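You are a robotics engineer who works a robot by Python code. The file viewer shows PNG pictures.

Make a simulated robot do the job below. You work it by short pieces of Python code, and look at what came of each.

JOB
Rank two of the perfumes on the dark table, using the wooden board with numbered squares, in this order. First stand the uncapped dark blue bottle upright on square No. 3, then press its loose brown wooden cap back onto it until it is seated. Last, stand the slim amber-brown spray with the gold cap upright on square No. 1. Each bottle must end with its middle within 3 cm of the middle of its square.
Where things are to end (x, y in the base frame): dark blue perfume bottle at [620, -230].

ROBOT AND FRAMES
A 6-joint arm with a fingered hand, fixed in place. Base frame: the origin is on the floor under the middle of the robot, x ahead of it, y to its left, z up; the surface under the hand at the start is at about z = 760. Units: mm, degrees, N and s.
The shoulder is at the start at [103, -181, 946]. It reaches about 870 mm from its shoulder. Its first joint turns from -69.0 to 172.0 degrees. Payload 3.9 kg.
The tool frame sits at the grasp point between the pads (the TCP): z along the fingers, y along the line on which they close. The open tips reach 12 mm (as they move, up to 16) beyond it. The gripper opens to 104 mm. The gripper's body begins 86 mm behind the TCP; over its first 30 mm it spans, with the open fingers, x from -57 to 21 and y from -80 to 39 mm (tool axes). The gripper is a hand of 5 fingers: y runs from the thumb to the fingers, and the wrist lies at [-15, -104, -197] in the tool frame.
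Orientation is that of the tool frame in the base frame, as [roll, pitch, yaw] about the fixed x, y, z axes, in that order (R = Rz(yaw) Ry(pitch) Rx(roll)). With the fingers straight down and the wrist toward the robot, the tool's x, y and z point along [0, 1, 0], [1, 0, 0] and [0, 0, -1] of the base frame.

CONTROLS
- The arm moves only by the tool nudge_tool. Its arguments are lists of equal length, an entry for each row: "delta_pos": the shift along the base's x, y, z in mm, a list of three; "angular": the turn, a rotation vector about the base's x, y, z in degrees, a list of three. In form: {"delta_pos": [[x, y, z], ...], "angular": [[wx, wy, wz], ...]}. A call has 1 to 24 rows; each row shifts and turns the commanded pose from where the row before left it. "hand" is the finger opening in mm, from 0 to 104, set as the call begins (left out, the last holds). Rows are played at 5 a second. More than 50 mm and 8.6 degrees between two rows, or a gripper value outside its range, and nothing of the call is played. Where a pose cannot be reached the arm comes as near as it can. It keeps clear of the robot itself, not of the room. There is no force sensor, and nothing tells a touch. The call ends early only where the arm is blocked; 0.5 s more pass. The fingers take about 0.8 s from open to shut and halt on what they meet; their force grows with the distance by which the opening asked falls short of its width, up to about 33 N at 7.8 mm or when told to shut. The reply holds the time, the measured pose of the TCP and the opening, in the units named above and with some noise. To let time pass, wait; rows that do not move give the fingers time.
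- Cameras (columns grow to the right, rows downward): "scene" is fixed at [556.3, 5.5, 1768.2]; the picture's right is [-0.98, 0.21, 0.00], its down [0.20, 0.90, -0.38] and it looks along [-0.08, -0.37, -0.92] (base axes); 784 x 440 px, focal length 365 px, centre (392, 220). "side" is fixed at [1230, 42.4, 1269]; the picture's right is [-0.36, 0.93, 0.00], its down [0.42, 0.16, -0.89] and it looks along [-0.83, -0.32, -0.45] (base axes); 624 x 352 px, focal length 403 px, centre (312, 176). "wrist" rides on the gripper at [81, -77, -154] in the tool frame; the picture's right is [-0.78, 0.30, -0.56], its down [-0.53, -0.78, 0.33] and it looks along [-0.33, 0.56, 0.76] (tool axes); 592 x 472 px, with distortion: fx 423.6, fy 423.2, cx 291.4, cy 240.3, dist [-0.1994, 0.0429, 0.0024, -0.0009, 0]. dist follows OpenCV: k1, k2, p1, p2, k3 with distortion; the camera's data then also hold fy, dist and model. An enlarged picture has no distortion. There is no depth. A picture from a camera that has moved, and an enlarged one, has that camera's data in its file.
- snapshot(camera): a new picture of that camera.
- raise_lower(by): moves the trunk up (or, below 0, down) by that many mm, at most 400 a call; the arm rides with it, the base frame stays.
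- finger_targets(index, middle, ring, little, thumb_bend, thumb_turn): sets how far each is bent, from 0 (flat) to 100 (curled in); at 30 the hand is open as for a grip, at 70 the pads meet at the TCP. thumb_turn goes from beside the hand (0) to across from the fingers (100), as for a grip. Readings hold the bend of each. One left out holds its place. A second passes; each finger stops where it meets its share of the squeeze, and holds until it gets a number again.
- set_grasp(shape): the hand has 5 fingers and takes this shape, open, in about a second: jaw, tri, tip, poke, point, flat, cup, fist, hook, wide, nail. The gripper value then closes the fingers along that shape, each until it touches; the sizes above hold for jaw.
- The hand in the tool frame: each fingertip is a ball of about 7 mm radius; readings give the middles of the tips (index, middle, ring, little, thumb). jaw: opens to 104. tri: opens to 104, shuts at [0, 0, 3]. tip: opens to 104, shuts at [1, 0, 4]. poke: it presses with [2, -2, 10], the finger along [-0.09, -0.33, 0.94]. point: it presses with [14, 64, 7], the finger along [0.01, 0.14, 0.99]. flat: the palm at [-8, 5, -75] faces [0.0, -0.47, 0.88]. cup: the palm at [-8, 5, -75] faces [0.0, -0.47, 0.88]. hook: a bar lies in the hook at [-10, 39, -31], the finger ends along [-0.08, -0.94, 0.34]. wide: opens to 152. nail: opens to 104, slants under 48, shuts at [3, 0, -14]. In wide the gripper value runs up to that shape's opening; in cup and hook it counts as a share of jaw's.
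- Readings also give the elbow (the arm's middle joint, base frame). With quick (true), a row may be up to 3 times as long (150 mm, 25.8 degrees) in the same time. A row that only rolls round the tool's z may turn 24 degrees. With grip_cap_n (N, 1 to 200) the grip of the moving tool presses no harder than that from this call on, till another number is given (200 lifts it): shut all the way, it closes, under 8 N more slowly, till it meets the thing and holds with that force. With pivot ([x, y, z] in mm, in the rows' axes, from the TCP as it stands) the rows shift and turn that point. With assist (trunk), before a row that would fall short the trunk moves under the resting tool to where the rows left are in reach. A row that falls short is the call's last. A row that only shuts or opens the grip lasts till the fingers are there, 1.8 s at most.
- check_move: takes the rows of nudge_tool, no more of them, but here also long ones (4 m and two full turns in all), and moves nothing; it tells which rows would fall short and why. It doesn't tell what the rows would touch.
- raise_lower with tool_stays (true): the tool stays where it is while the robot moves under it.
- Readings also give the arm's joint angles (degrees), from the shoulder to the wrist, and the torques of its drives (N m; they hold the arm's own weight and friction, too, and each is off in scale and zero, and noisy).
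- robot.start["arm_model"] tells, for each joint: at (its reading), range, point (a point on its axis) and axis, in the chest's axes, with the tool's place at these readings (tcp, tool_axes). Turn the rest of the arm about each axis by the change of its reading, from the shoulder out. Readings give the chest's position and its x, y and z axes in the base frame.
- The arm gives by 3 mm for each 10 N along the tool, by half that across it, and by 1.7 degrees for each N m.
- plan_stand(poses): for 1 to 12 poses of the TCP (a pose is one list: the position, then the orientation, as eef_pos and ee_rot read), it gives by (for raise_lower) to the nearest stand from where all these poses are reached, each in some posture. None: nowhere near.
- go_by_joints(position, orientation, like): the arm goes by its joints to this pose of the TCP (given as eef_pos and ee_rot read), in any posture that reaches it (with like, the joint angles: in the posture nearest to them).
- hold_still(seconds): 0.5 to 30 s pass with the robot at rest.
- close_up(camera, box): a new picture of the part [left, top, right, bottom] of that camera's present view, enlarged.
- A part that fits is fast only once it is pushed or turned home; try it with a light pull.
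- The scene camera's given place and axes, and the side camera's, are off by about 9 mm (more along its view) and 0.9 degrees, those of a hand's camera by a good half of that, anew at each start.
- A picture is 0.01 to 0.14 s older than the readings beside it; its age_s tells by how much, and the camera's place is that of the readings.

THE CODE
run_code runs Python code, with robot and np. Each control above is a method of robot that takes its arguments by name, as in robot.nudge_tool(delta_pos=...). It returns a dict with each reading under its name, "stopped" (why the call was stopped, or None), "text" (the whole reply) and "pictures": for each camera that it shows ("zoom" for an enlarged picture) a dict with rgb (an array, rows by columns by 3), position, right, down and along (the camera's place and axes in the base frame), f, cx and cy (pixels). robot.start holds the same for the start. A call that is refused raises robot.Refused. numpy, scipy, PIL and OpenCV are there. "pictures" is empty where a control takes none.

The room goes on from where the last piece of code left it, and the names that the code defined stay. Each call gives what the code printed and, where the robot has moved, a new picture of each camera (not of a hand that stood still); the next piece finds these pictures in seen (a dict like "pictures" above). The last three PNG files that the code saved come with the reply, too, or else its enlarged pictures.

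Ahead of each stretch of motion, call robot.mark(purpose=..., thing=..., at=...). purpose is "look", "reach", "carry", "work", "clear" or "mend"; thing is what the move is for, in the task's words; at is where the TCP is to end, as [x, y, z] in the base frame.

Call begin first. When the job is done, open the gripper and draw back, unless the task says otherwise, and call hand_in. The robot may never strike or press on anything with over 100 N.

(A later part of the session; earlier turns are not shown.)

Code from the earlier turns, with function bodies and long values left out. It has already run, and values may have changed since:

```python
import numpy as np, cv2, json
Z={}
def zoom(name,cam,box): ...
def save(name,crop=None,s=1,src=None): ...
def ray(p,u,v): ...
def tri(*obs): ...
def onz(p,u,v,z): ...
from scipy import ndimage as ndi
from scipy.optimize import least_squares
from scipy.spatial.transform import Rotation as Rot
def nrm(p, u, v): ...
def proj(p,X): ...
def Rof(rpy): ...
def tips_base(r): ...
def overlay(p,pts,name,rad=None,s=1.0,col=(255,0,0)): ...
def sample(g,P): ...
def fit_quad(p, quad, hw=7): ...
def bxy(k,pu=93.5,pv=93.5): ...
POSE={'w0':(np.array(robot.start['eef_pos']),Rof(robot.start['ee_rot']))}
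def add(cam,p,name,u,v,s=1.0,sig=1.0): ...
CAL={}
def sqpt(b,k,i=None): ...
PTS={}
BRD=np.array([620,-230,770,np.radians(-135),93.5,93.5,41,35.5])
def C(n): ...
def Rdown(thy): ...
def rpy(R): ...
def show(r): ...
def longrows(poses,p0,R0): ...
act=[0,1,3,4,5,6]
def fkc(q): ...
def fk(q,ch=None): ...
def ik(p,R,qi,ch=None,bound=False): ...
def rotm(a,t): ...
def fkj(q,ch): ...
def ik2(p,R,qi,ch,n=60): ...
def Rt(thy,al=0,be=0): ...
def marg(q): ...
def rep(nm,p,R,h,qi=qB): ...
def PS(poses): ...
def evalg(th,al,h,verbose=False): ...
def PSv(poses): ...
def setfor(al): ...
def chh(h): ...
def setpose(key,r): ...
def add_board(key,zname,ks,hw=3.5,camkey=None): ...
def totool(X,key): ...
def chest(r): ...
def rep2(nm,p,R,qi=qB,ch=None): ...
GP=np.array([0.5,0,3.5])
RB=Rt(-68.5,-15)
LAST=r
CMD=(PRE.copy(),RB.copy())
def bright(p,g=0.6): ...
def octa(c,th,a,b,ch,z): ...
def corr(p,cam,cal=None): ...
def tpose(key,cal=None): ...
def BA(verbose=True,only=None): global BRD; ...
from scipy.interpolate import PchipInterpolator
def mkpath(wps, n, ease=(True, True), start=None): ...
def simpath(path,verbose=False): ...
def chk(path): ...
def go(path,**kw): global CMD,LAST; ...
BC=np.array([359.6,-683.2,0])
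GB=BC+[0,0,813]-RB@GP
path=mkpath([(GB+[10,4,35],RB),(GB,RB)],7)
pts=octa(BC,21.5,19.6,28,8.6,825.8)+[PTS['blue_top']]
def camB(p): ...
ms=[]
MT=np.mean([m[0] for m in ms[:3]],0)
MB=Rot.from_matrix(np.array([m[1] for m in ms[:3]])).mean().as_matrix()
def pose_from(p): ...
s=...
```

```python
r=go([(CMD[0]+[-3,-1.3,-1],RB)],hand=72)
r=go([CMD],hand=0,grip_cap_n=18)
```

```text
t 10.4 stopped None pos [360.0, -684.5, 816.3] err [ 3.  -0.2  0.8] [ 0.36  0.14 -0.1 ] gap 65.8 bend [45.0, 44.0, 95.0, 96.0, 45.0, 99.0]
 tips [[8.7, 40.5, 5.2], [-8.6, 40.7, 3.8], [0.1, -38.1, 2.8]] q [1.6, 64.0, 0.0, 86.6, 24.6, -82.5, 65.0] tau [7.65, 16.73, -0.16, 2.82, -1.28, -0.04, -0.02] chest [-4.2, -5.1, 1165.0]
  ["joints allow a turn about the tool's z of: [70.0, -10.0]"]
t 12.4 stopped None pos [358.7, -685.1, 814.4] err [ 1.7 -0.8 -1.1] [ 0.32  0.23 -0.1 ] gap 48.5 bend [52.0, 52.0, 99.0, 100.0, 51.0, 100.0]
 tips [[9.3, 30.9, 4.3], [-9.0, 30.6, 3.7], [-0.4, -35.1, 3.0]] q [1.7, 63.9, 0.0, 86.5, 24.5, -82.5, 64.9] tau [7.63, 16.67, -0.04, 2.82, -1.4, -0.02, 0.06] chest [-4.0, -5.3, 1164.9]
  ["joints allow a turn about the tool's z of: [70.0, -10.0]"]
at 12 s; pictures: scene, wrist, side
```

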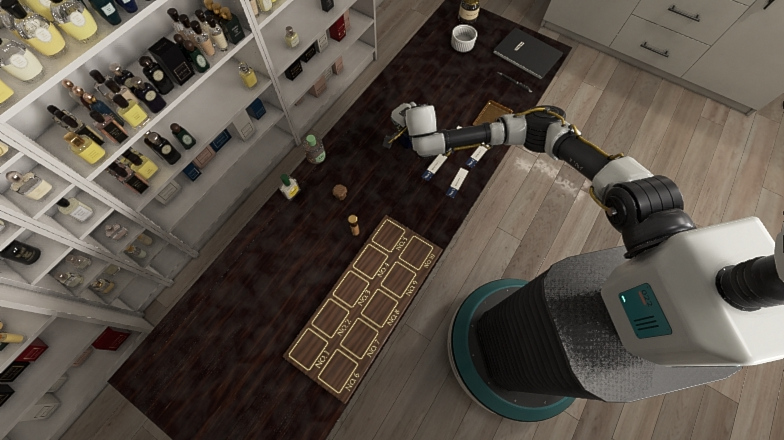

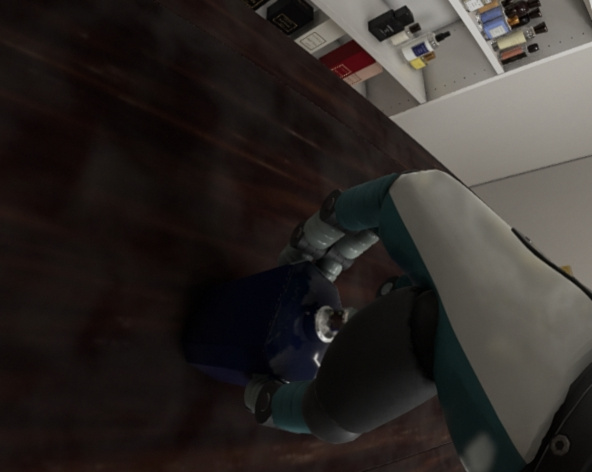

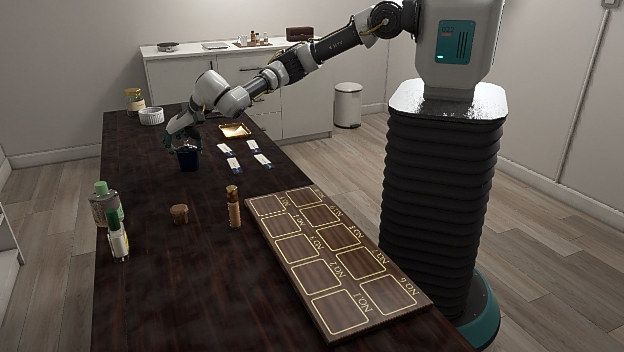

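```python
zoom('w4_blue','wrist',[170,200,390,460]);zoom('sd_hand4','side',[150,105,230,178])
setpose('w4',LAST);CAL['w4']=np.zeros(6)
overlay(bright(corr(Z['w4_blue'],'w4')),pts,'o1',None,2)
overlay(bright(corr(Z['sd_hand4'],'side')),pts+octa(BC,21.5,16.9,24,7.5,760.5),'o2',None,2.5)
MT=np.array([81,-77,-154.])
print(pose_from(Z['w4_blue'])[0],fkj(np.array(LAST['joint angles']),chest(LAST))[0])
S3=sqpt(BRD,3);print(S3)
for thp in (-45,45):
    RP=Rt(thp,-15);P3=np.array([616,-230.5,812+12.3])-RP@GP
    Rm=lambda s:Rt(-68.5+(thp+68.5)*s,-15)
    path=mkpath([(CMD[0]+[6,4,30],RB),(np.array([400,-630,895]),Rm(.08)),(np.array([490,-480,935]),Rm(.4)),(np.array([570,-310,930]),Rm(.8)),(P3+[-3,-6,60],Rm(.99)),(P3+[0,0,20],RP)],22)
    chk(path)
```

```text
w4_blue {'f': 727.2, 'cx': 317.1, 'cy': 70.7} (476, 592, 3)
sd_hand4 {'f': 1942.4, 'cx': 900.3, 'cy': 342.4} (352, 624, 3)
[ 360.48941063 -684.08408173  816.12817268] [ 358.00499953 -681.93128982  818.49646085]
[ 614.88776207 -230.68260208  772.99205697]
err 0.0 marg 3 sv 26 elbz 931 dq 8 maxstep 39.7 mm 2.0 deg
every row is in reach
err 0.0 marg 15 sv 24 elbz 904 dq 9 maxstep 41.2 mm 8.7 deg
every row is in reach
at 12 s; pictures: scene, wrist, side, o1.png, o2.png
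```

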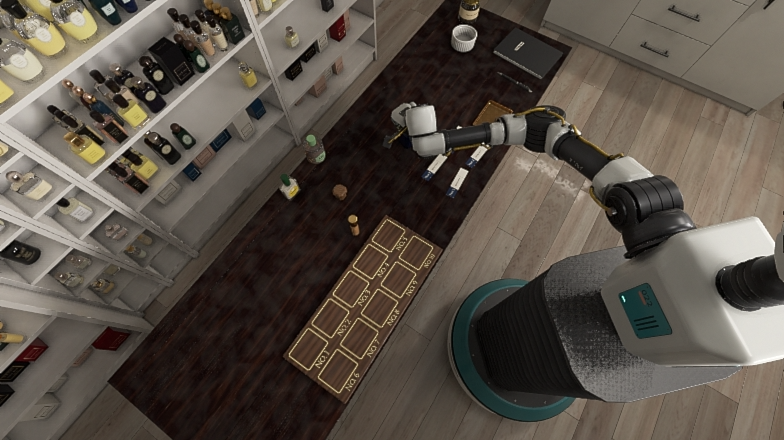

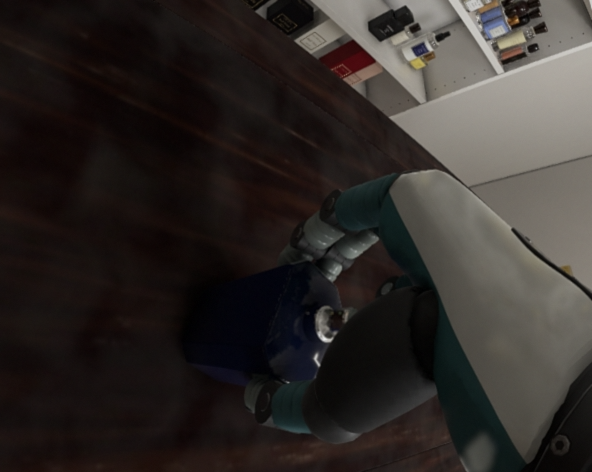

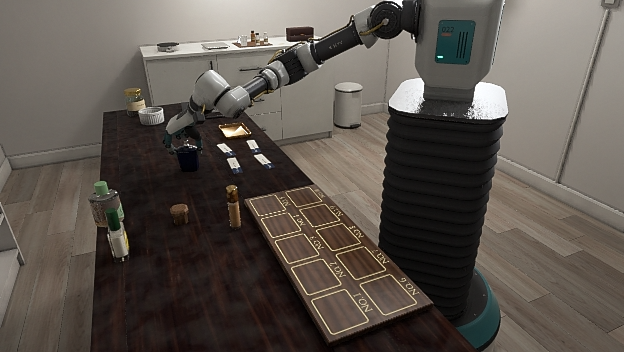

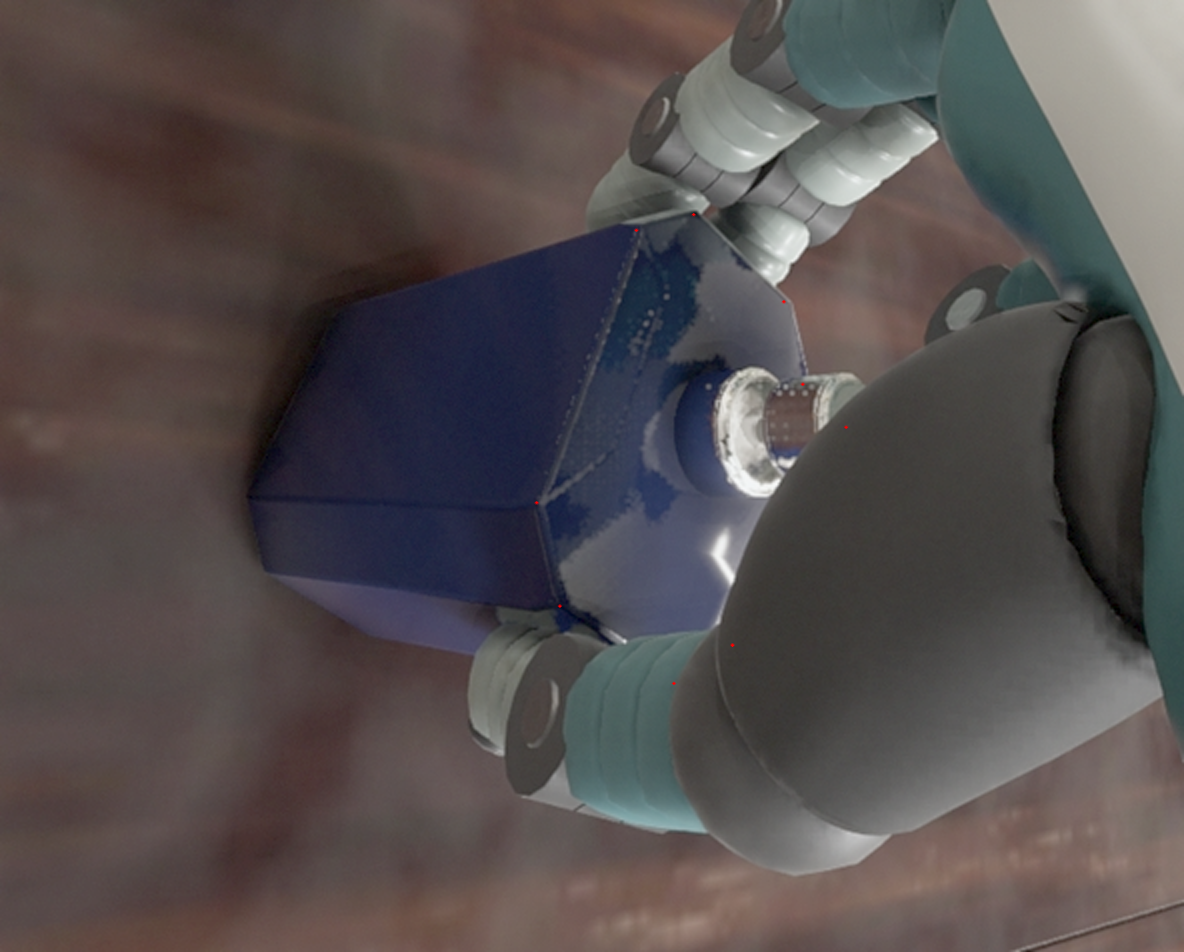

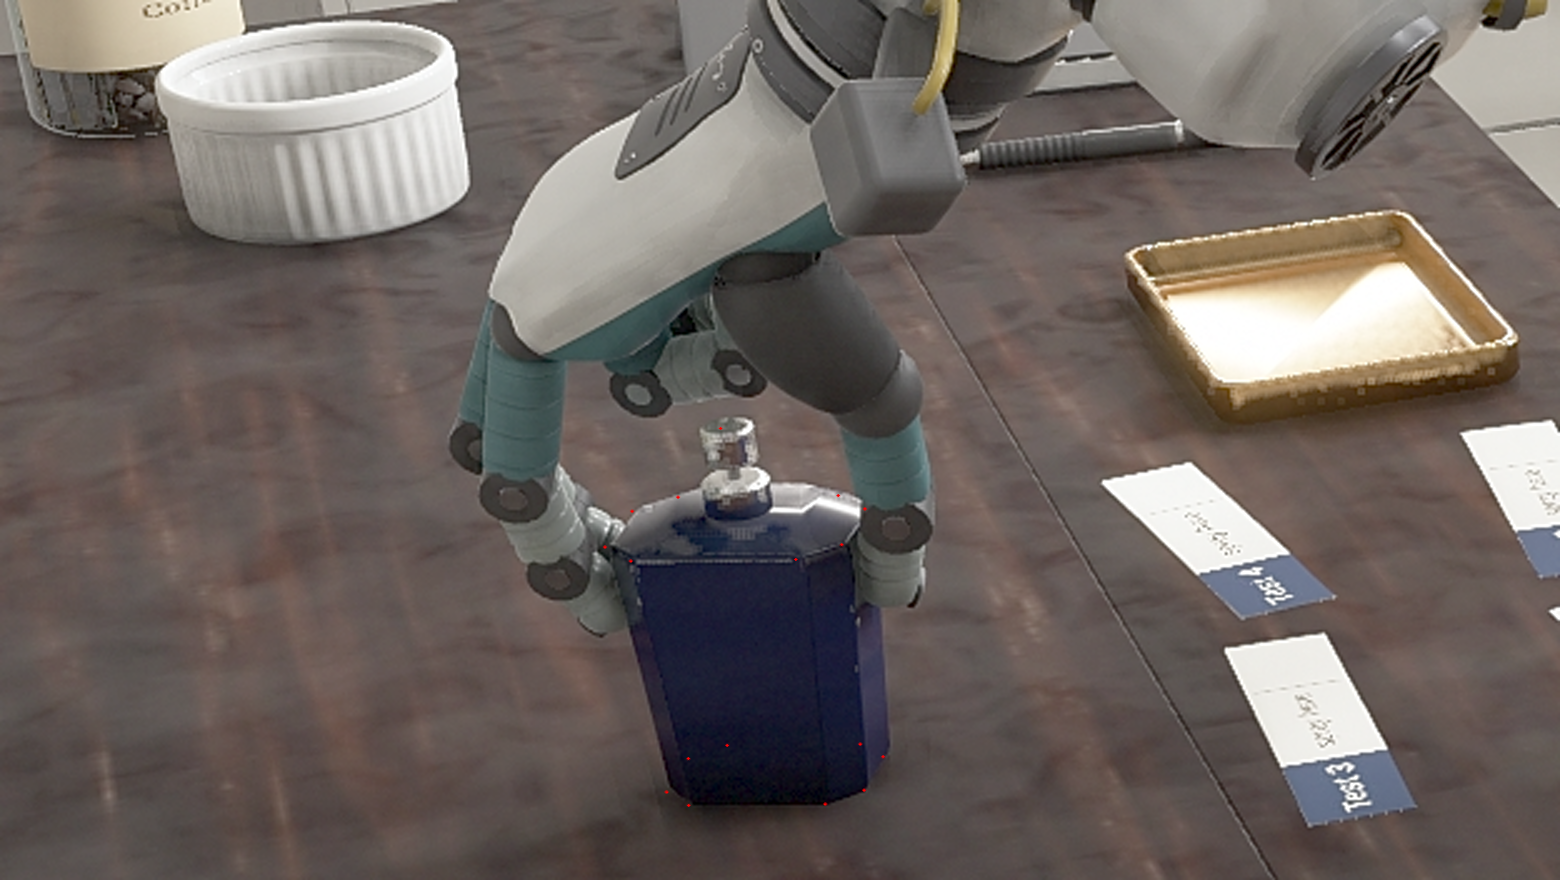

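```python
AMB=PTS['amb_top'].copy()
RP=Rt(-45,-15)
# bottle axis point at grasp height in tool frame
Gt=RB.T@(np.array([359.1,-681.8,812.5])-np.array([360.0,-684.3,815.8]));print(Gt)
P3=np.array([616,-230.5,812.5+12.5])-RP@Gt;print(P3)
Rm=lambda s:Rt(-68.5+23.5*s,-15)
for wp in ([(np.array([385,-640,875]),Rm(.1)),(np.array([445,-500,893]),Rm(.55)),(np.array([500,-350,893]),Rm(.95)),(np.array([580,-255,880]),Rm(1))],
           [(np.array([390,-640,875]),Rm(.1)),(np.array([460,-490,900]),Rm(.7)),(np.array([510,-345,895]),Rm(1.1)),(np.array([585,-255,880]),Rm(1))]):
    path=mkpath([(CMD[0]+[5,4,28],RB)]+wp+[(P3+[0,0,15],RP)],21)
    chk(path);print('min dist to amber',min(np.linalg.norm((p-AMB)[:2]) for p,_ in path))
simpath(path,True)
```

```text
[ 0.93029243 -2.65589502  3.16714029]
[ 617.82222674 -232.43377602  828.3       ]
err 0.0 marg 5 sv 26 elbz 886 dq 8 maxstep 40.4 mm 2.9 deg
every row is in reach
min dist to amber 89.28608480686022
err 0.0 marg 6 sv 26 elbz 890 dq 7 maxstep 40.1 mm 3.6 deg
every row is in reach
min dist to amber 81.99435052938631
[ 357. -684.  821.] [  1.  65.  87.  25. -82.  65.] [0.000e+00 3.300e+01 3.300e+01 1.019e+03 1.000e+00]
[ 359. -683.  834.] [  1.  67.  88.  27. -83.  66.] [   0.   32.   29. 1029.    2.]
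[ 364. -678.  848.] [  2.  68.  89.  28. -85.  66.] [   0.   30.   26. 1035.    2.]
[ 375. -663.  863.] [  6.  66.  91.  26. -89.  64.] [   0.   26.   28. 1025.    4.]
[ 390. -639.  875.] [ 12.  61.  94.  21. -95.  60.] [   0.   20.   35. 1003.    6.]
[ 406. -611.  884.] [ 16.  55.  96.  16. -99.  55.] [  0.  16.  42. 981.   6.]
[ 422. -578.  891.] [  21.   49.   98.   10. -103.   50.] [  0.  12.  49. 958.   6.]
[ 438. -542.  897.] [  24.   42.  100.    3. -106.   44.] [  0.   9.  57. 938.   7.]
[ 453. -507.  900.] [  28.   34.  102.   -3. -108.   38.] [  0.   7.  65. 920.   7.]
[ 467. -471.  900.] [  30.   27.  102.  -10. -109.   33.] [  0.   6.  74. 906.   7.]
[ 478. -434.  899.] [  32.   20.  103.  -17. -109.   28.] [  0.   6.  82. 896.   7.]
[ 489. -397.  898.] [  33.   13.  103.  -24. -108.   24.] [  0.   7.  90. 890.   7.]
[ 502. -362.  896.] [  35.    6.  101.  -30. -106.   21.] [  0.   9.  98. 890.   7.]
[ 519. -329.  894.] [  37.   -1.   97.  -36. -104.   21.] [  0.  11. 106. 896.   6.]
[ 543. -297.  890.] [  40.   -6.   90.  -41. -101.   24.] [  0.  14. 114. 908.   7.]
[ 567. -272.  886.] [ 43.  -9.  82. -44. -99.  28.] [  0.  14. 114. 922.   7.]
[ 585. -255.  880.] [ 46. -11.  76. -45. -97.  32.] [  0.  12. 108. 933.   6.]
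[ 599. -244.  869.] [ 47. -11.  71. -46. -94.  35.] [  0.  12. 102. 939.   5.]
[ 609. -237.  856.] [ 48. -12.  67. -46. -92.  38.] [  0.  11.  96. 942.   4.]
[ 615. -234.  847.] [ 48. -12.  64. -46. -91.  39.] [  0.  11.  93. 945.   3.]
[ 618. -232.  843.] [ 48. -12.  63. -46. -90.  40.] [  0.  11.  92. 946.   1.]
err 0.0 marg 6 sv 26 elbz 890 dq 7 maxstep 40.1 mm 3.6 deg
at 12 s; pictures: scene, wrist, side
```

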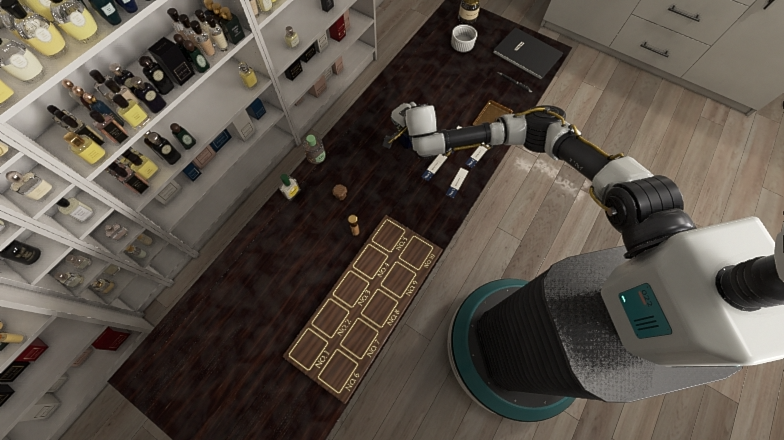

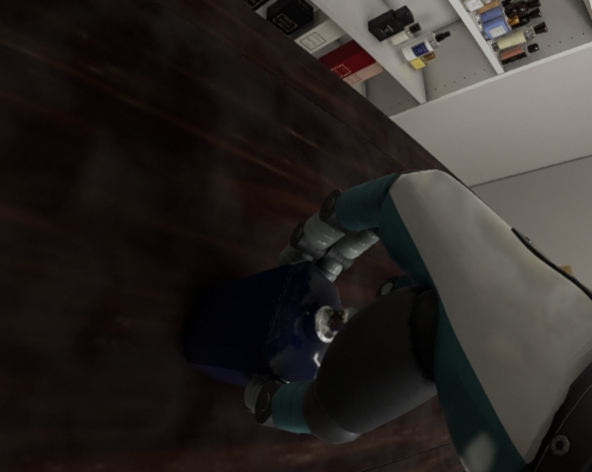

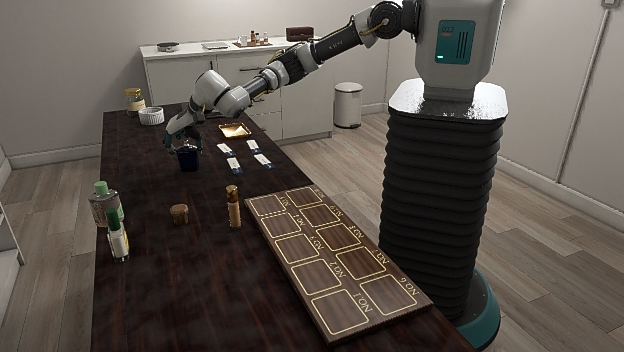

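```python
wp=[(np.array([390,-640,873]),Rm(.1)),(np.array([455,-490,893]),Rm(.7)),(np.array([508,-345,890]),Rm(1)),(np.array([585,-255,878]),Rm(1))]
path=mkpath([(CMD[0]+[5,4,28],RB)]+wp+[(P3+[0,0,15],RP)],22)
robot.mark(purpose='carry',thing='dark blue bottle',at=P3.round(0).tolist())
if chk(path): r=go(path)
zoom('w5_blue','wrist',[170,200,390,460]);zoom('sd_hand5','side',[245,165,345,270])
setpose('w5',LAST);CAL['w5']=np.zeros(6)
pw,Rw=pose_from(Z['w5_blue']);print(pw.round(1),rpy(Rw).round(2))
c=pw+Rw@Gt;dz=c[2]-812.5
pts=octa(c,45,19.6,28,8.6,825.8+dz)+octa(c,45,16.9,24,7.5,760.5+dz)+[np.array([c[0],c[1],851.2+dz])]
overlay(bright(corr(Z['w5_blue'],'w5')),pts,'o1',None,2)
overlay(bright(corr(Z['sd_hand5'],'side')),pts,'o2',None,2.5)
```

```text
err 0.0 marg 6 sv 26 elbz 887 dq 7 maxstep 37.8 mm 3.6 deg
every row is in reach
t 17.3 stopped None pos [615.8, -231.4, 842.9] err [-2.   1.  -0.4] [-0.    0.14  0.07] gap 46.9 bend [52.0, 53.0, 100.0, 100.0, 51.0, 99.0]
 tips [[8.6, 30.3, 4.0], [-9.3, 29.7, 4.3], [0.8, -33.6, 3.3]] q [47.9, -12.0, 0.0, 64.1, -45.9, -90.7, 39.5] tau [19.02, -1.99, 0.12, 7.4, -1.42, 0.54, 0.0] chest [-2.2, -1.7, 1166.4]
  ["joints allow a turn about the tool's z of: [50.0, -120.0]"]
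w5_blue {'f': 727.2, 'cx': 317.1, 'cy': 70.7} (476, 592, 3)
sd_hand5 {'f': 1350.4, 'cx': 369.0, 'cy': 36.9} (352, 624, 3)
[ 616.7 -232.1  843.6] [179.83  15.35  45.07]
at 17 s; pictures: scene, wrist, side, o1.png, o2.png
```

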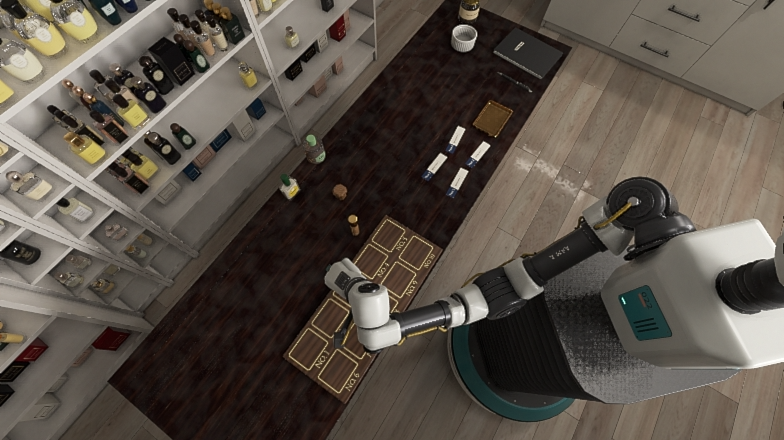

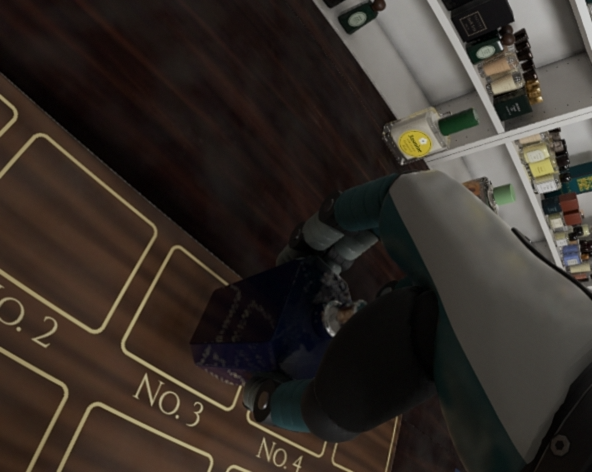

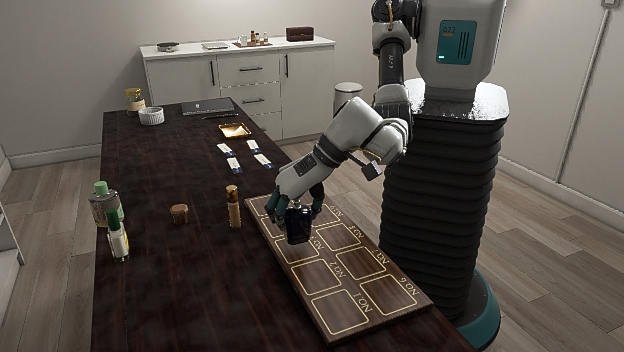

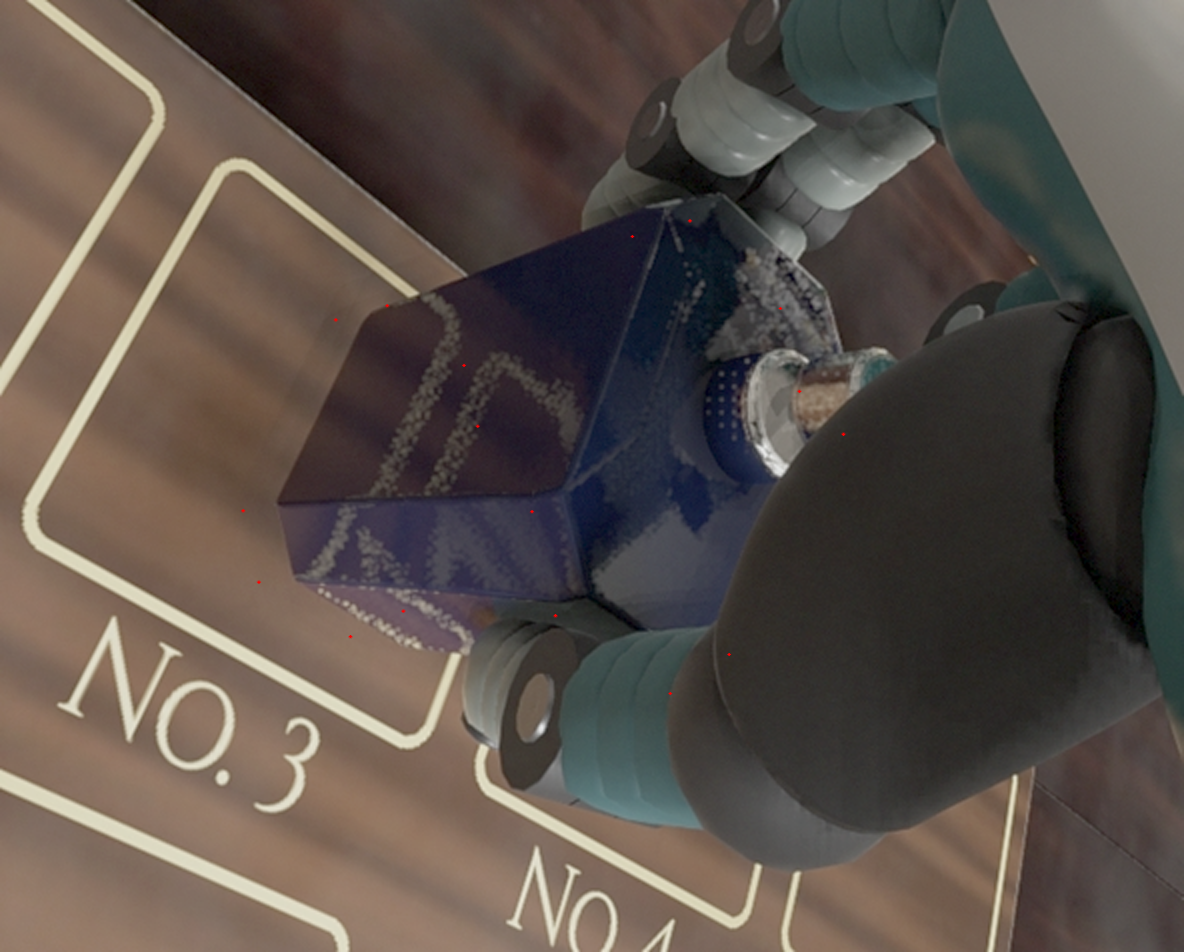

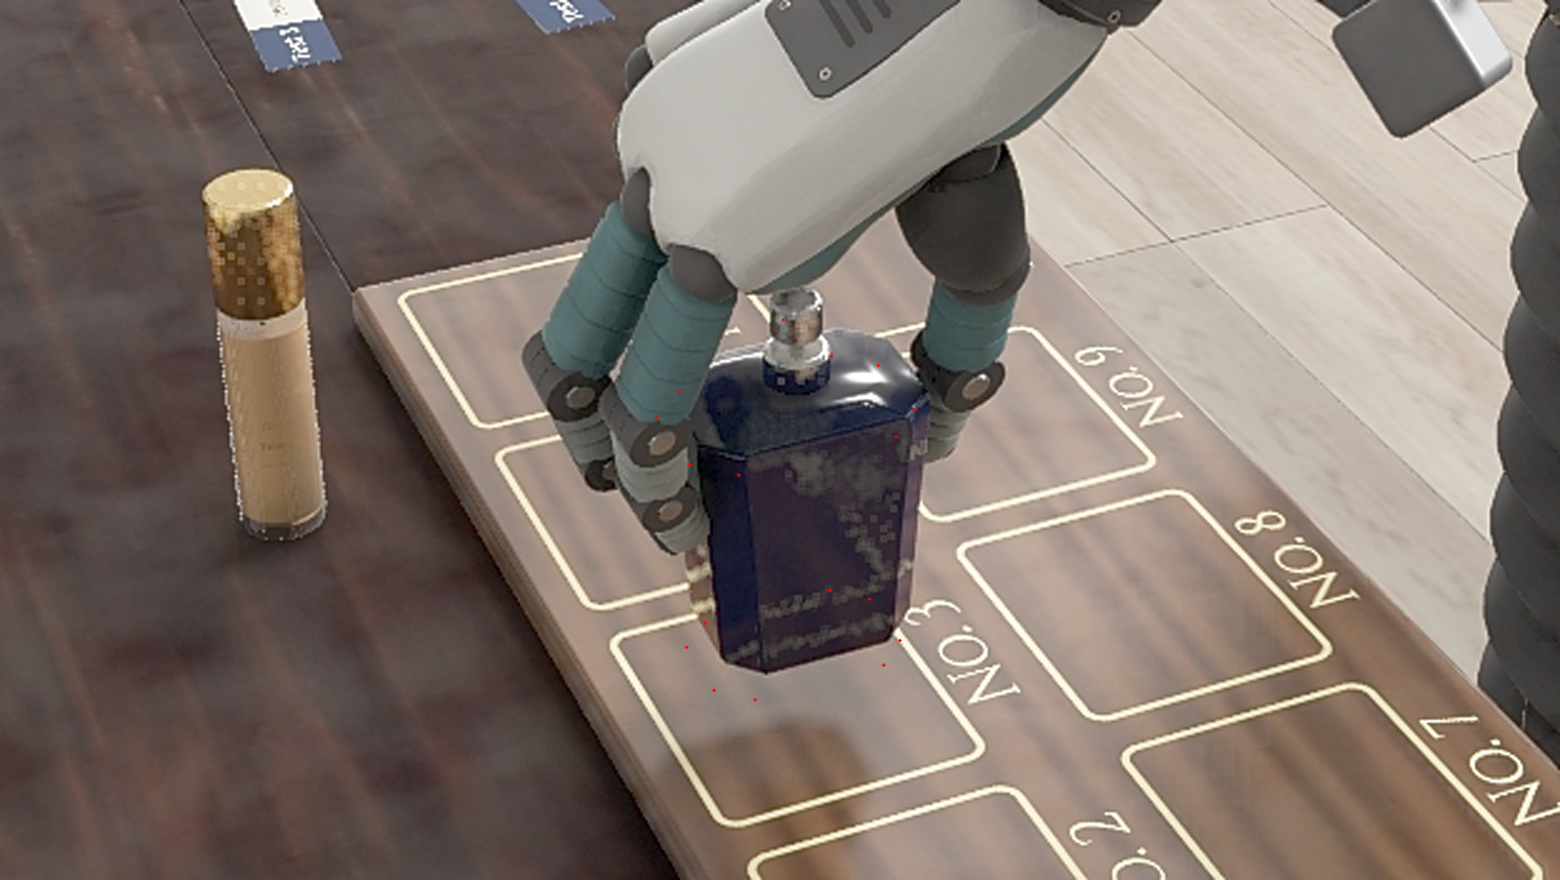

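```python
BM={}
for i,X in enumerate(octa((0,0),0,19.6,28,8.6,65.3)): BM['s%d'%i]=X
for i,X in enumerate(octa((0,0),0,16.9,24,7.4,0)): BM['b%d'%i]=X
BM['top']=np.array([0,0,90.7])
def fitpose(model,obs,c0,th0,free=(0,1,2,3,4,5)):
    def unp(x):
        v=np.zeros(6);v[list(free)]=x
        return np.array(c0,float)+v[:3],Rot.from_rotvec(np.radians(v[3:])).as_matrix()@rotm([0,0,1],np.radians(th0))
    def f(x):
        c,R=unp(x);r=[]
        for p,n,u,v,s in obs:
            X=c+R@model[n];d=(X-p['position'])@p['along']
            r+=list((proj(p,X)-np.array([u,v])/s)*d/p['f'])
        return r
    s=least_squares(f,np.zeros(len(free)),loss='soft_l1',f_scale=.5);c,R=unp(s.x)
    print('c',c.round(2),'axis',R[:,2].round(4),'tilt %.2f'%np.degrees(np.arccos(R[2,2])),'yaw %.1f'%np.degrees(np.arctan2(R[1,0],R[0,0])),'rms mm %.2f'%np.sqrt(np.mean(np.square(s.fun))))
    return c,R
a=corr(Z['sd_hand5'],'side');b=corr(Z['w5_blue'],'w5')
oa=[(a,n,u,v,2.5) for n,(u,v) in {'s7':(746,456),'s0':(899,421),'s1':(929,398),'s6':(700,443),'b7':(767,673),'b0':(893,639),'b6':(724,660)}.items()]
ob=[(b,n,u,v,2) for n,(u,v) in {'s7':(665,210),'s0':(566,489),'s1':(586,597),'s6':(721,193),'s5':(829,291),'b0':(277,503),'b1':(293,579),'b7':(367,316)}.items()]
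cb,Rb=fitpose(BM,oa+ob,(616,-230,790),45)
fitpose(BM,ob,(616,-230,790),45)
b4=corr(Z['w4_blue'],'w4')
fitpose(BM,[(b4,n,u,v,2) for n,(u,v) in {'s7':(640,228),'s0':(540,505),'s1':(560,606),'s6':(695,212),'s5':(790,298),'b0':(248,496),'b1':(264,571),'b7':(338,310)}.items()],(359,-682,760),21.5)
print([ (cb+Rb@BM['b%d'%i])[2].round(1) for i in range(8)])
```

```text
c [ 614.93 -228.29  797.86] axis [0.0452 0.0297 0.9985] tilt 3.10 yaw 43.5 rms mm 1.03
c [ 614.74 -230.65  797.04] axis [0.041  0.0346 0.9986] tilt 3.07 yaw 44.0 rms mm 0.39
c [ 360.77 -682.5   761.89] axis [-8.5e-03  9.0e-04  1.0e+00] tilt 0.49 yaw 21.8 rms mm 0.27
[np.float64(797.1), np.float64(797.6), np.float64(798.6), np.float64(798.9), np.float64(798.6), np.float64(798.1), np.float64(797.1), np.float64(796.8)]
at 17 s; pictures: none, as the robot has not moved
```

```python
def moved(cmd,pivot,rv_deg,shift):
    E=Rot.from_rotvec(np.radians(rv_deg)).as_matrix();p,R=cmd
    return np.array(pivot)+np.array(shift)+E@(p-np.array(pivot)),E@R
cb=np.array([614.9,-229.3,797.2])
rv=np.array([1.8,-2.45,1.0])
mid=moved(CMD,cb,rv,[1,-1,-16]);end=moved(CMD,cb,rv,[1,-1,-24.7])
path=mkpath([mid,end],6)
simpath(path);r=go(path)
zoom('w6_blue','wrist',[170,200,390,460]);zoom('sd_hand6','side',[258,190,338,265])
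setpose('w6',LAST);CAL['w6']=np.zeros(6)
pts=octa((616,-230.3),44.8,19.6,28,8.6,773+65.3)+octa((616,-230.3),44.8,16.9,24,7.4,773)+[np.array([616,-230.3,773+90.7])]
overlay(bright(corr(Z['w6_blue'],'w6')),pts,'o1',None,2)
overlay(bright(corr(Z['sd_hand6'],'side')),pts,'o2',None,2.5)
```

```text
err 0.0 marg 12 sv 93 elbz 930 dq 1 maxstep 5.8 mm 1.3 deg
t 18.8 stopped None pos [616.0, -235.6, 819.8] err [-0.9 -0.8  1.2] [-0.08  0.07  0.02] gap 45.7 bend [52.0, 52.0, 100.0, 100.0, 55.0, 100.0]
 tips [[8.6, 30.3, 4.0], [-8.5, 29.8, 3.9], [0.8, -33.6, 3.3]] q [44.8, -11.1, 0.0, 65.8, -43.7, -86.6, 40.9] tau [17.31, -2.38, 0.0, 6.06, -1.13, 0.58, 0.08] chest [-3.2, -2.7, 1164.6]
  ["joints allow a turn about the tool's z of: [50.0, -130.0]"]
w6_blue {'f': 727.2, 'cx': 317.1, 'cy': 70.7} (476, 592, 3)
sd_hand6 {'f': 1890.6, 'cx': 377.7, 'cy': -65.7} (352, 624, 3)
at 19 s; pictures: scene, wrist, side, o1.png, o2.png
```

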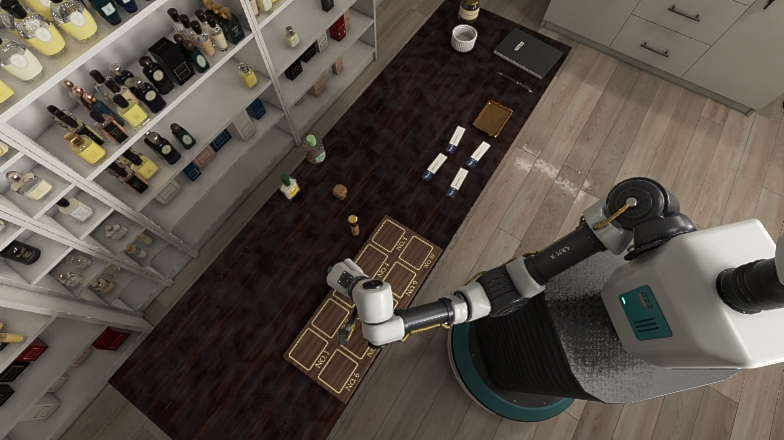

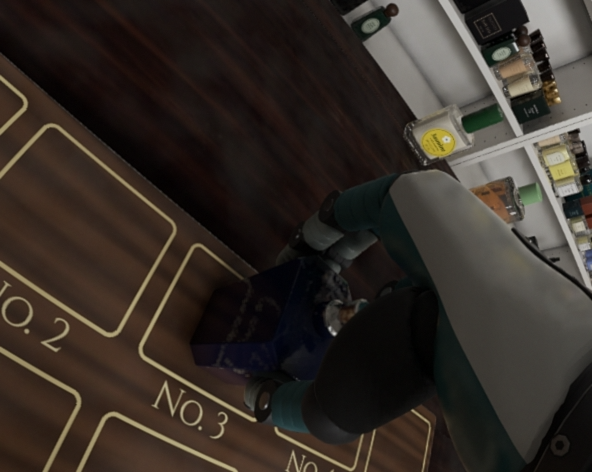

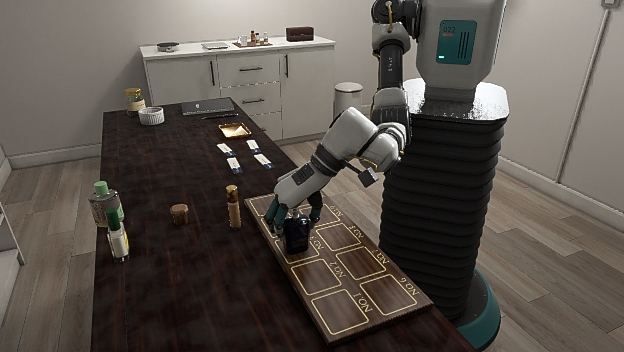

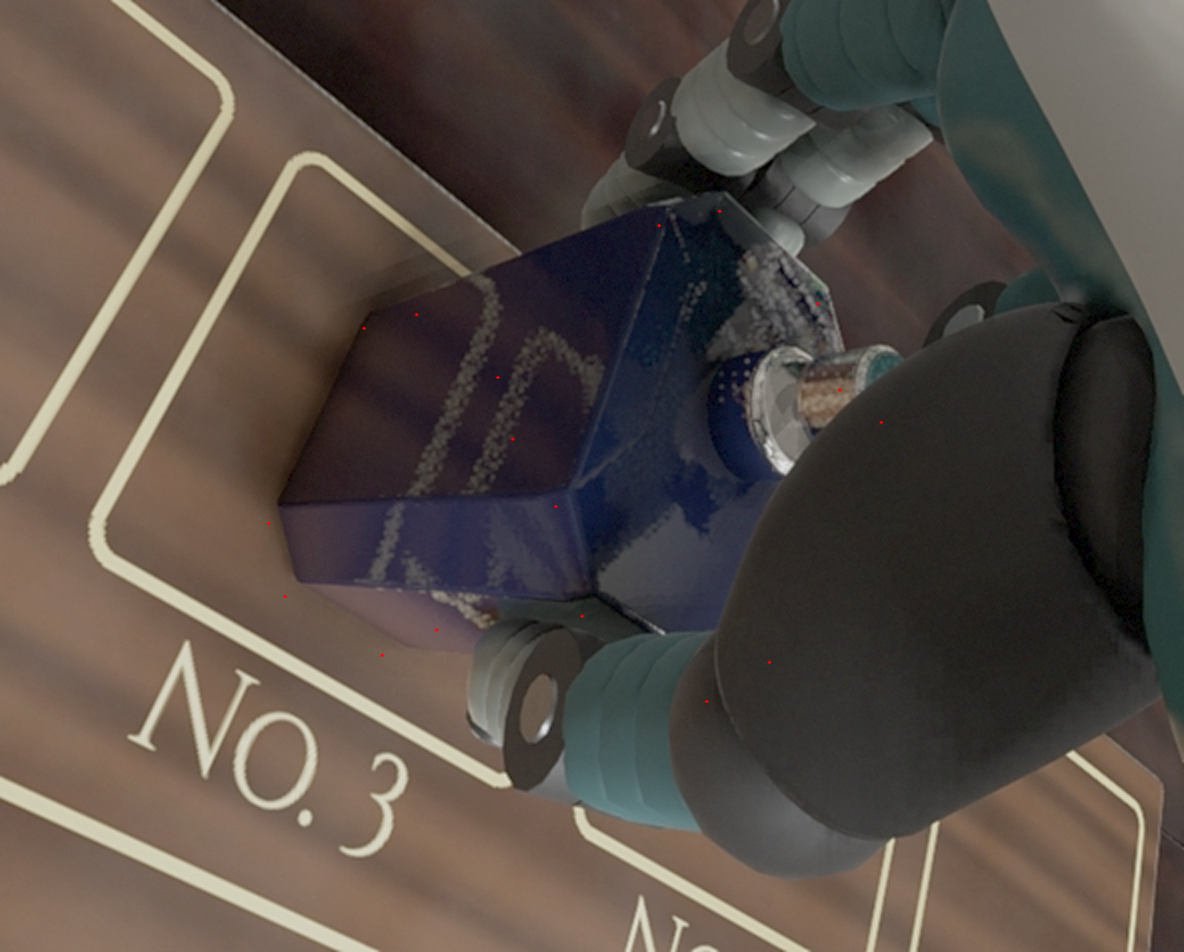

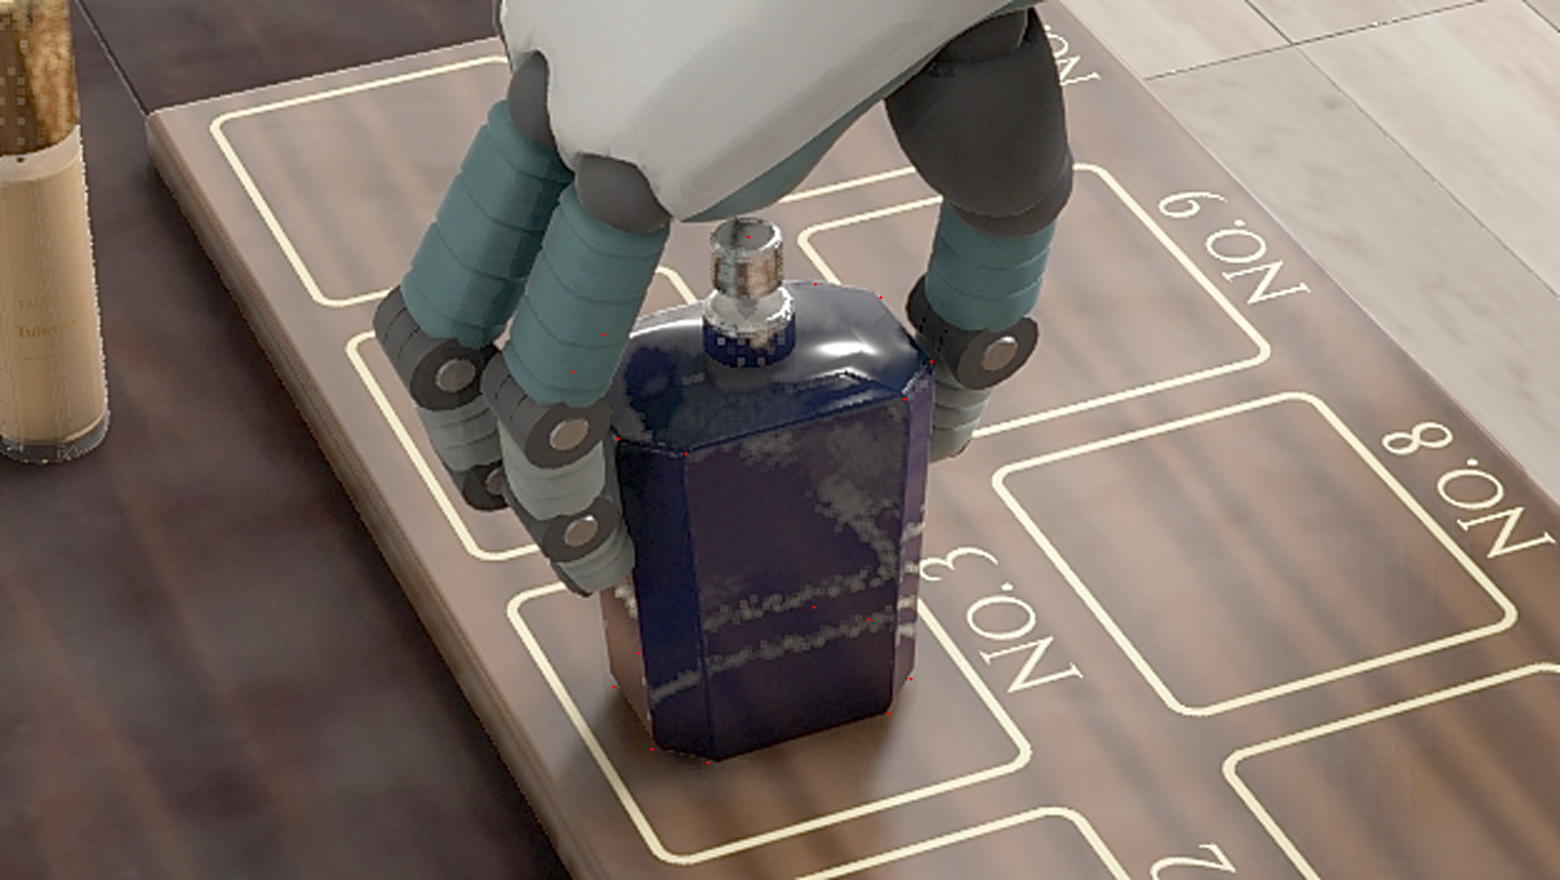

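```python
def board_edges(p,q,hw_mm=3.5,ks=range(1,11),vis=None):
    # p: picture (undistorted), q: corrected camera. returns list of (k,edge,s,uv,normal)
    rgb=p['rgb'].astype(float);g=ndi.gaussian_filter(rgb[...,1],0.7);H,W=g.shape;out=[]
    for k in ks:
        for i in range(4):
            A,B=sqpt(BRD,k,i),sqpt(BRD,k,(i+1)%4)
            for s in np.linspace(.14,.86,6):
                X=A+(B-A)*s;d=(X-q['position'])@q['along']
                if d<30: continue
                c=proj(q,X);t=proj(q,X+(B-A)*.01)-c;t/=np.linalg.norm(t);n=np.array([-t[1],t[0]])
                h=(hw_mm+1.5)*q['f']/d
                if not(h+2<c[0]<W-h-2 and h+2<c[1]<H-h-2): continue
                os=np.arange(-h,h,.25);P=c+os[:,None]*n
                v=np.mean([sample(g,P+t*o) for o in(-1,0,1)],0);j=v.argmax();m=v[j];base=max(v[0],v[-1])
                if m<1.45*base+8: continue
                col=rgb[int(P[j,1]),int(P[j,0])]
                if not(col[0]>col[2]*1.12 and col[1]>0.85*col[0]): continue
                wv=np.clip(v-(base+0.5*(m-base)),0,None);lab,_=ndi.label(wv>0);wv=wv*(lab==lab[j])
                wid=(wv>0).sum()*.25*d/q['f']
                if not 0.9<wid<3.6: continue
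                out.append((k,i,s,c+n*(wv@os)/wv.sum(),n,X,d))
    return out
def pin(key,zname,hw_mm=4,draw=None):
    # refine the pose correction of this wrist view against the board lines
    p=Z[zname]
    for it in range(2):
        E=board_edges(p,corr(p,key),hw_mm if it==0 else 2)
        def f(x):
            cal=dict(CAL);cal[key]=x;q=corr(p,key,cal)
            return np.r_[[n@(proj(q,X)-uv)/0.4 for k,i,s,uv,n,X,d in E],x/[1.5,1.5,1.5,.4,.4,.4]]
        s=least_squares(f,CAL[key],loss='cauchy',f_scale=1.5);CAL[key]=s.x
    print(key,len(E),s.x.round(2),'median px',np.median(np.abs(s.fun[:-6]*.4)).round(2))
    return E
zoom('w6_all','wrist',[0,60,440,472])
E6=pin('w6','w6_all')
a=corr(Z['sd_hand6'],'side');b=corr(Z['w6_blue'],'w6')
oa=[(a,n,u,v,2.5) for n,(u,v) in {'s7':(687,452),'s0':(906,396),'s1':(933,361),'s6':(619,436),'b7':(715,760),'b0':(889,712),'b6':(657,747),'b1':(913,675),'top':(746,233)}.items()]
ob=[(b,n,u,v,2) for n,(u,v) in {'s7':(668,209),'s0':(570,488),'s1':(591,597),'s6':(724,193),'s5':(831,291),'b0':(279,504),'b1':(296,580),'b7':(370,316)}.items()]
cb,Rb=fitpose(BM,oa+ob,(616,-230,773),45);fitpose(BM,ob,(616,-230,773),45)
overlay(bright(corr(Z['w6_all'],'w6')),[e[5] for e in E6],'o1',None,2)
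```

```text
w6_all {'f': 413.5, 'cx': 363.7, 'cy': 207.1} (476, 592, 3)
w6 82 [-2.23  1.08 -1.01  0.03 -0.23  0.07] median px 0.04
c [ 615.59 -230.11  773.17] axis [-0.0021 -0.0039  1.    ] tilt 0.25 yaw 44.9 rms mm 0.36
c [ 615.7  -230.7   773.06] axis [-0.0054  0.0018  1.    ] tilt 0.33 yaw 45.0 rms mm 0.34
at 19 s; pictures: o1.png
```

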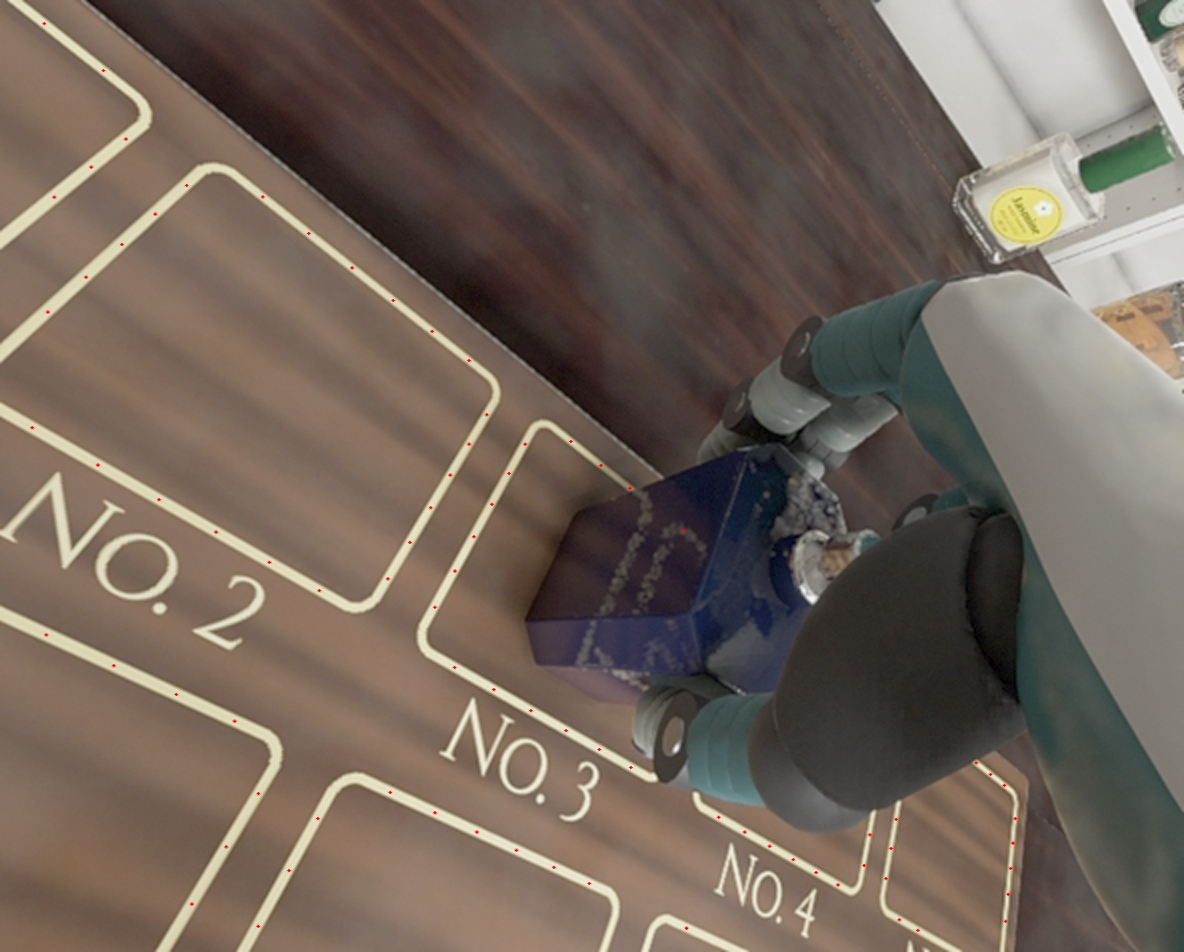

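```python
CAPC=np.array([601.0,-528.2,760.8])
RC=Rt(-45)
GC=np.array([601.0,-528.2,776.6])
p=CMD[0];Rn=CMD[1]
pathA=mkpath([(p+[4,5,45],Rn),(p+[8,-8,85],Rt(-45,-9)),(np.array([622,-330,915]),Rt(-45,-4)),(np.array([615,-450,905]),RC),(GC+[2,10,95],RC),(GC+[0,0,62],RC)],16)
ok=chk(pathA)
for pp,_ in pathA: print(pp.round(0),end=' ')
if ok:
    robot.mark(purpose='clear',thing='dark blue bottle',at=(p+[8,-8,85]).round(0).tolist())
    r=go([CMD],hand=84)
    robot.mark(purpose='reach',thing='brown wooden cap',at=GC.round(0).tolist())
    r=go(pathA)
```

```text
err 0.0 marg 11 sv 81 elbz 932 dq 7 maxstep 40.1 mm 2.6 deg
every row is in reach
[ 617. -233.  824.] [ 619. -231.  838.] [ 620. -230.  859.] [ 624. -234.  889.] [ 625. -251.  907.] [ 624. -285.  913.] [ 622. -326.  915.] [ 621. -361.  914.] [ 619. -396.  912.] [ 617. -431.  908.] [ 613. -465.  902.] [ 607. -499.  888.] [ 603. -517.  873.] [ 602. -525.  857.] [ 601. -528.  844.] [ 601. -528.  839.] t 20.3 stopped None pos [617.8, -234.0, 819.3] err [0.9 0.8 0.7] [-0.08  0.21 -0.  ] gap 85.0 bend [37.0, 37.0, 95.0, 97.0, 38.0, 98.0]
 tips [[9.2, 50.2, 3.8], [-7.8, 49.3, 3.6], [-0.1, -50.1, 3.5]] q [44.8, -11.1, 0.0, 65.7, -43.6, -86.6, 40.9] tau [18.04, -1.65, 0.02, 6.59, -1.2, 0.4, 0.03] chest [-3.0, -2.6, 1164.6]
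  ["joints allow a turn about the tool's z of: [50.0, -130.0]"]
t 23.9 stopped None pos [599.9, -528.5, 836.9] err [-1.1 -0.3 -1.7] [-0.    0.28  0.1 ] gap 85.1 bend [37.0, 37.0, 95.0, 96.0, 38.0, 98.0]
 tips [[9.2, 50.2, 3.8], [-7.8, 49.3, 3.6], [-0.1, -50.1, 3.5]] q [44.5, 27.8, 0.0, 65.9, 2.0, -76.0, 32.7] tau [16.16, 7.36, -0.13, 6.51, -1.08, 0.71, 0.02] chest [-2.5, -3.0, 1165.7]
  ["joints allow a turn about the tool's z of: [50.0, -70.0]"]
at 24 s; pictures: scene, wrist, side
```

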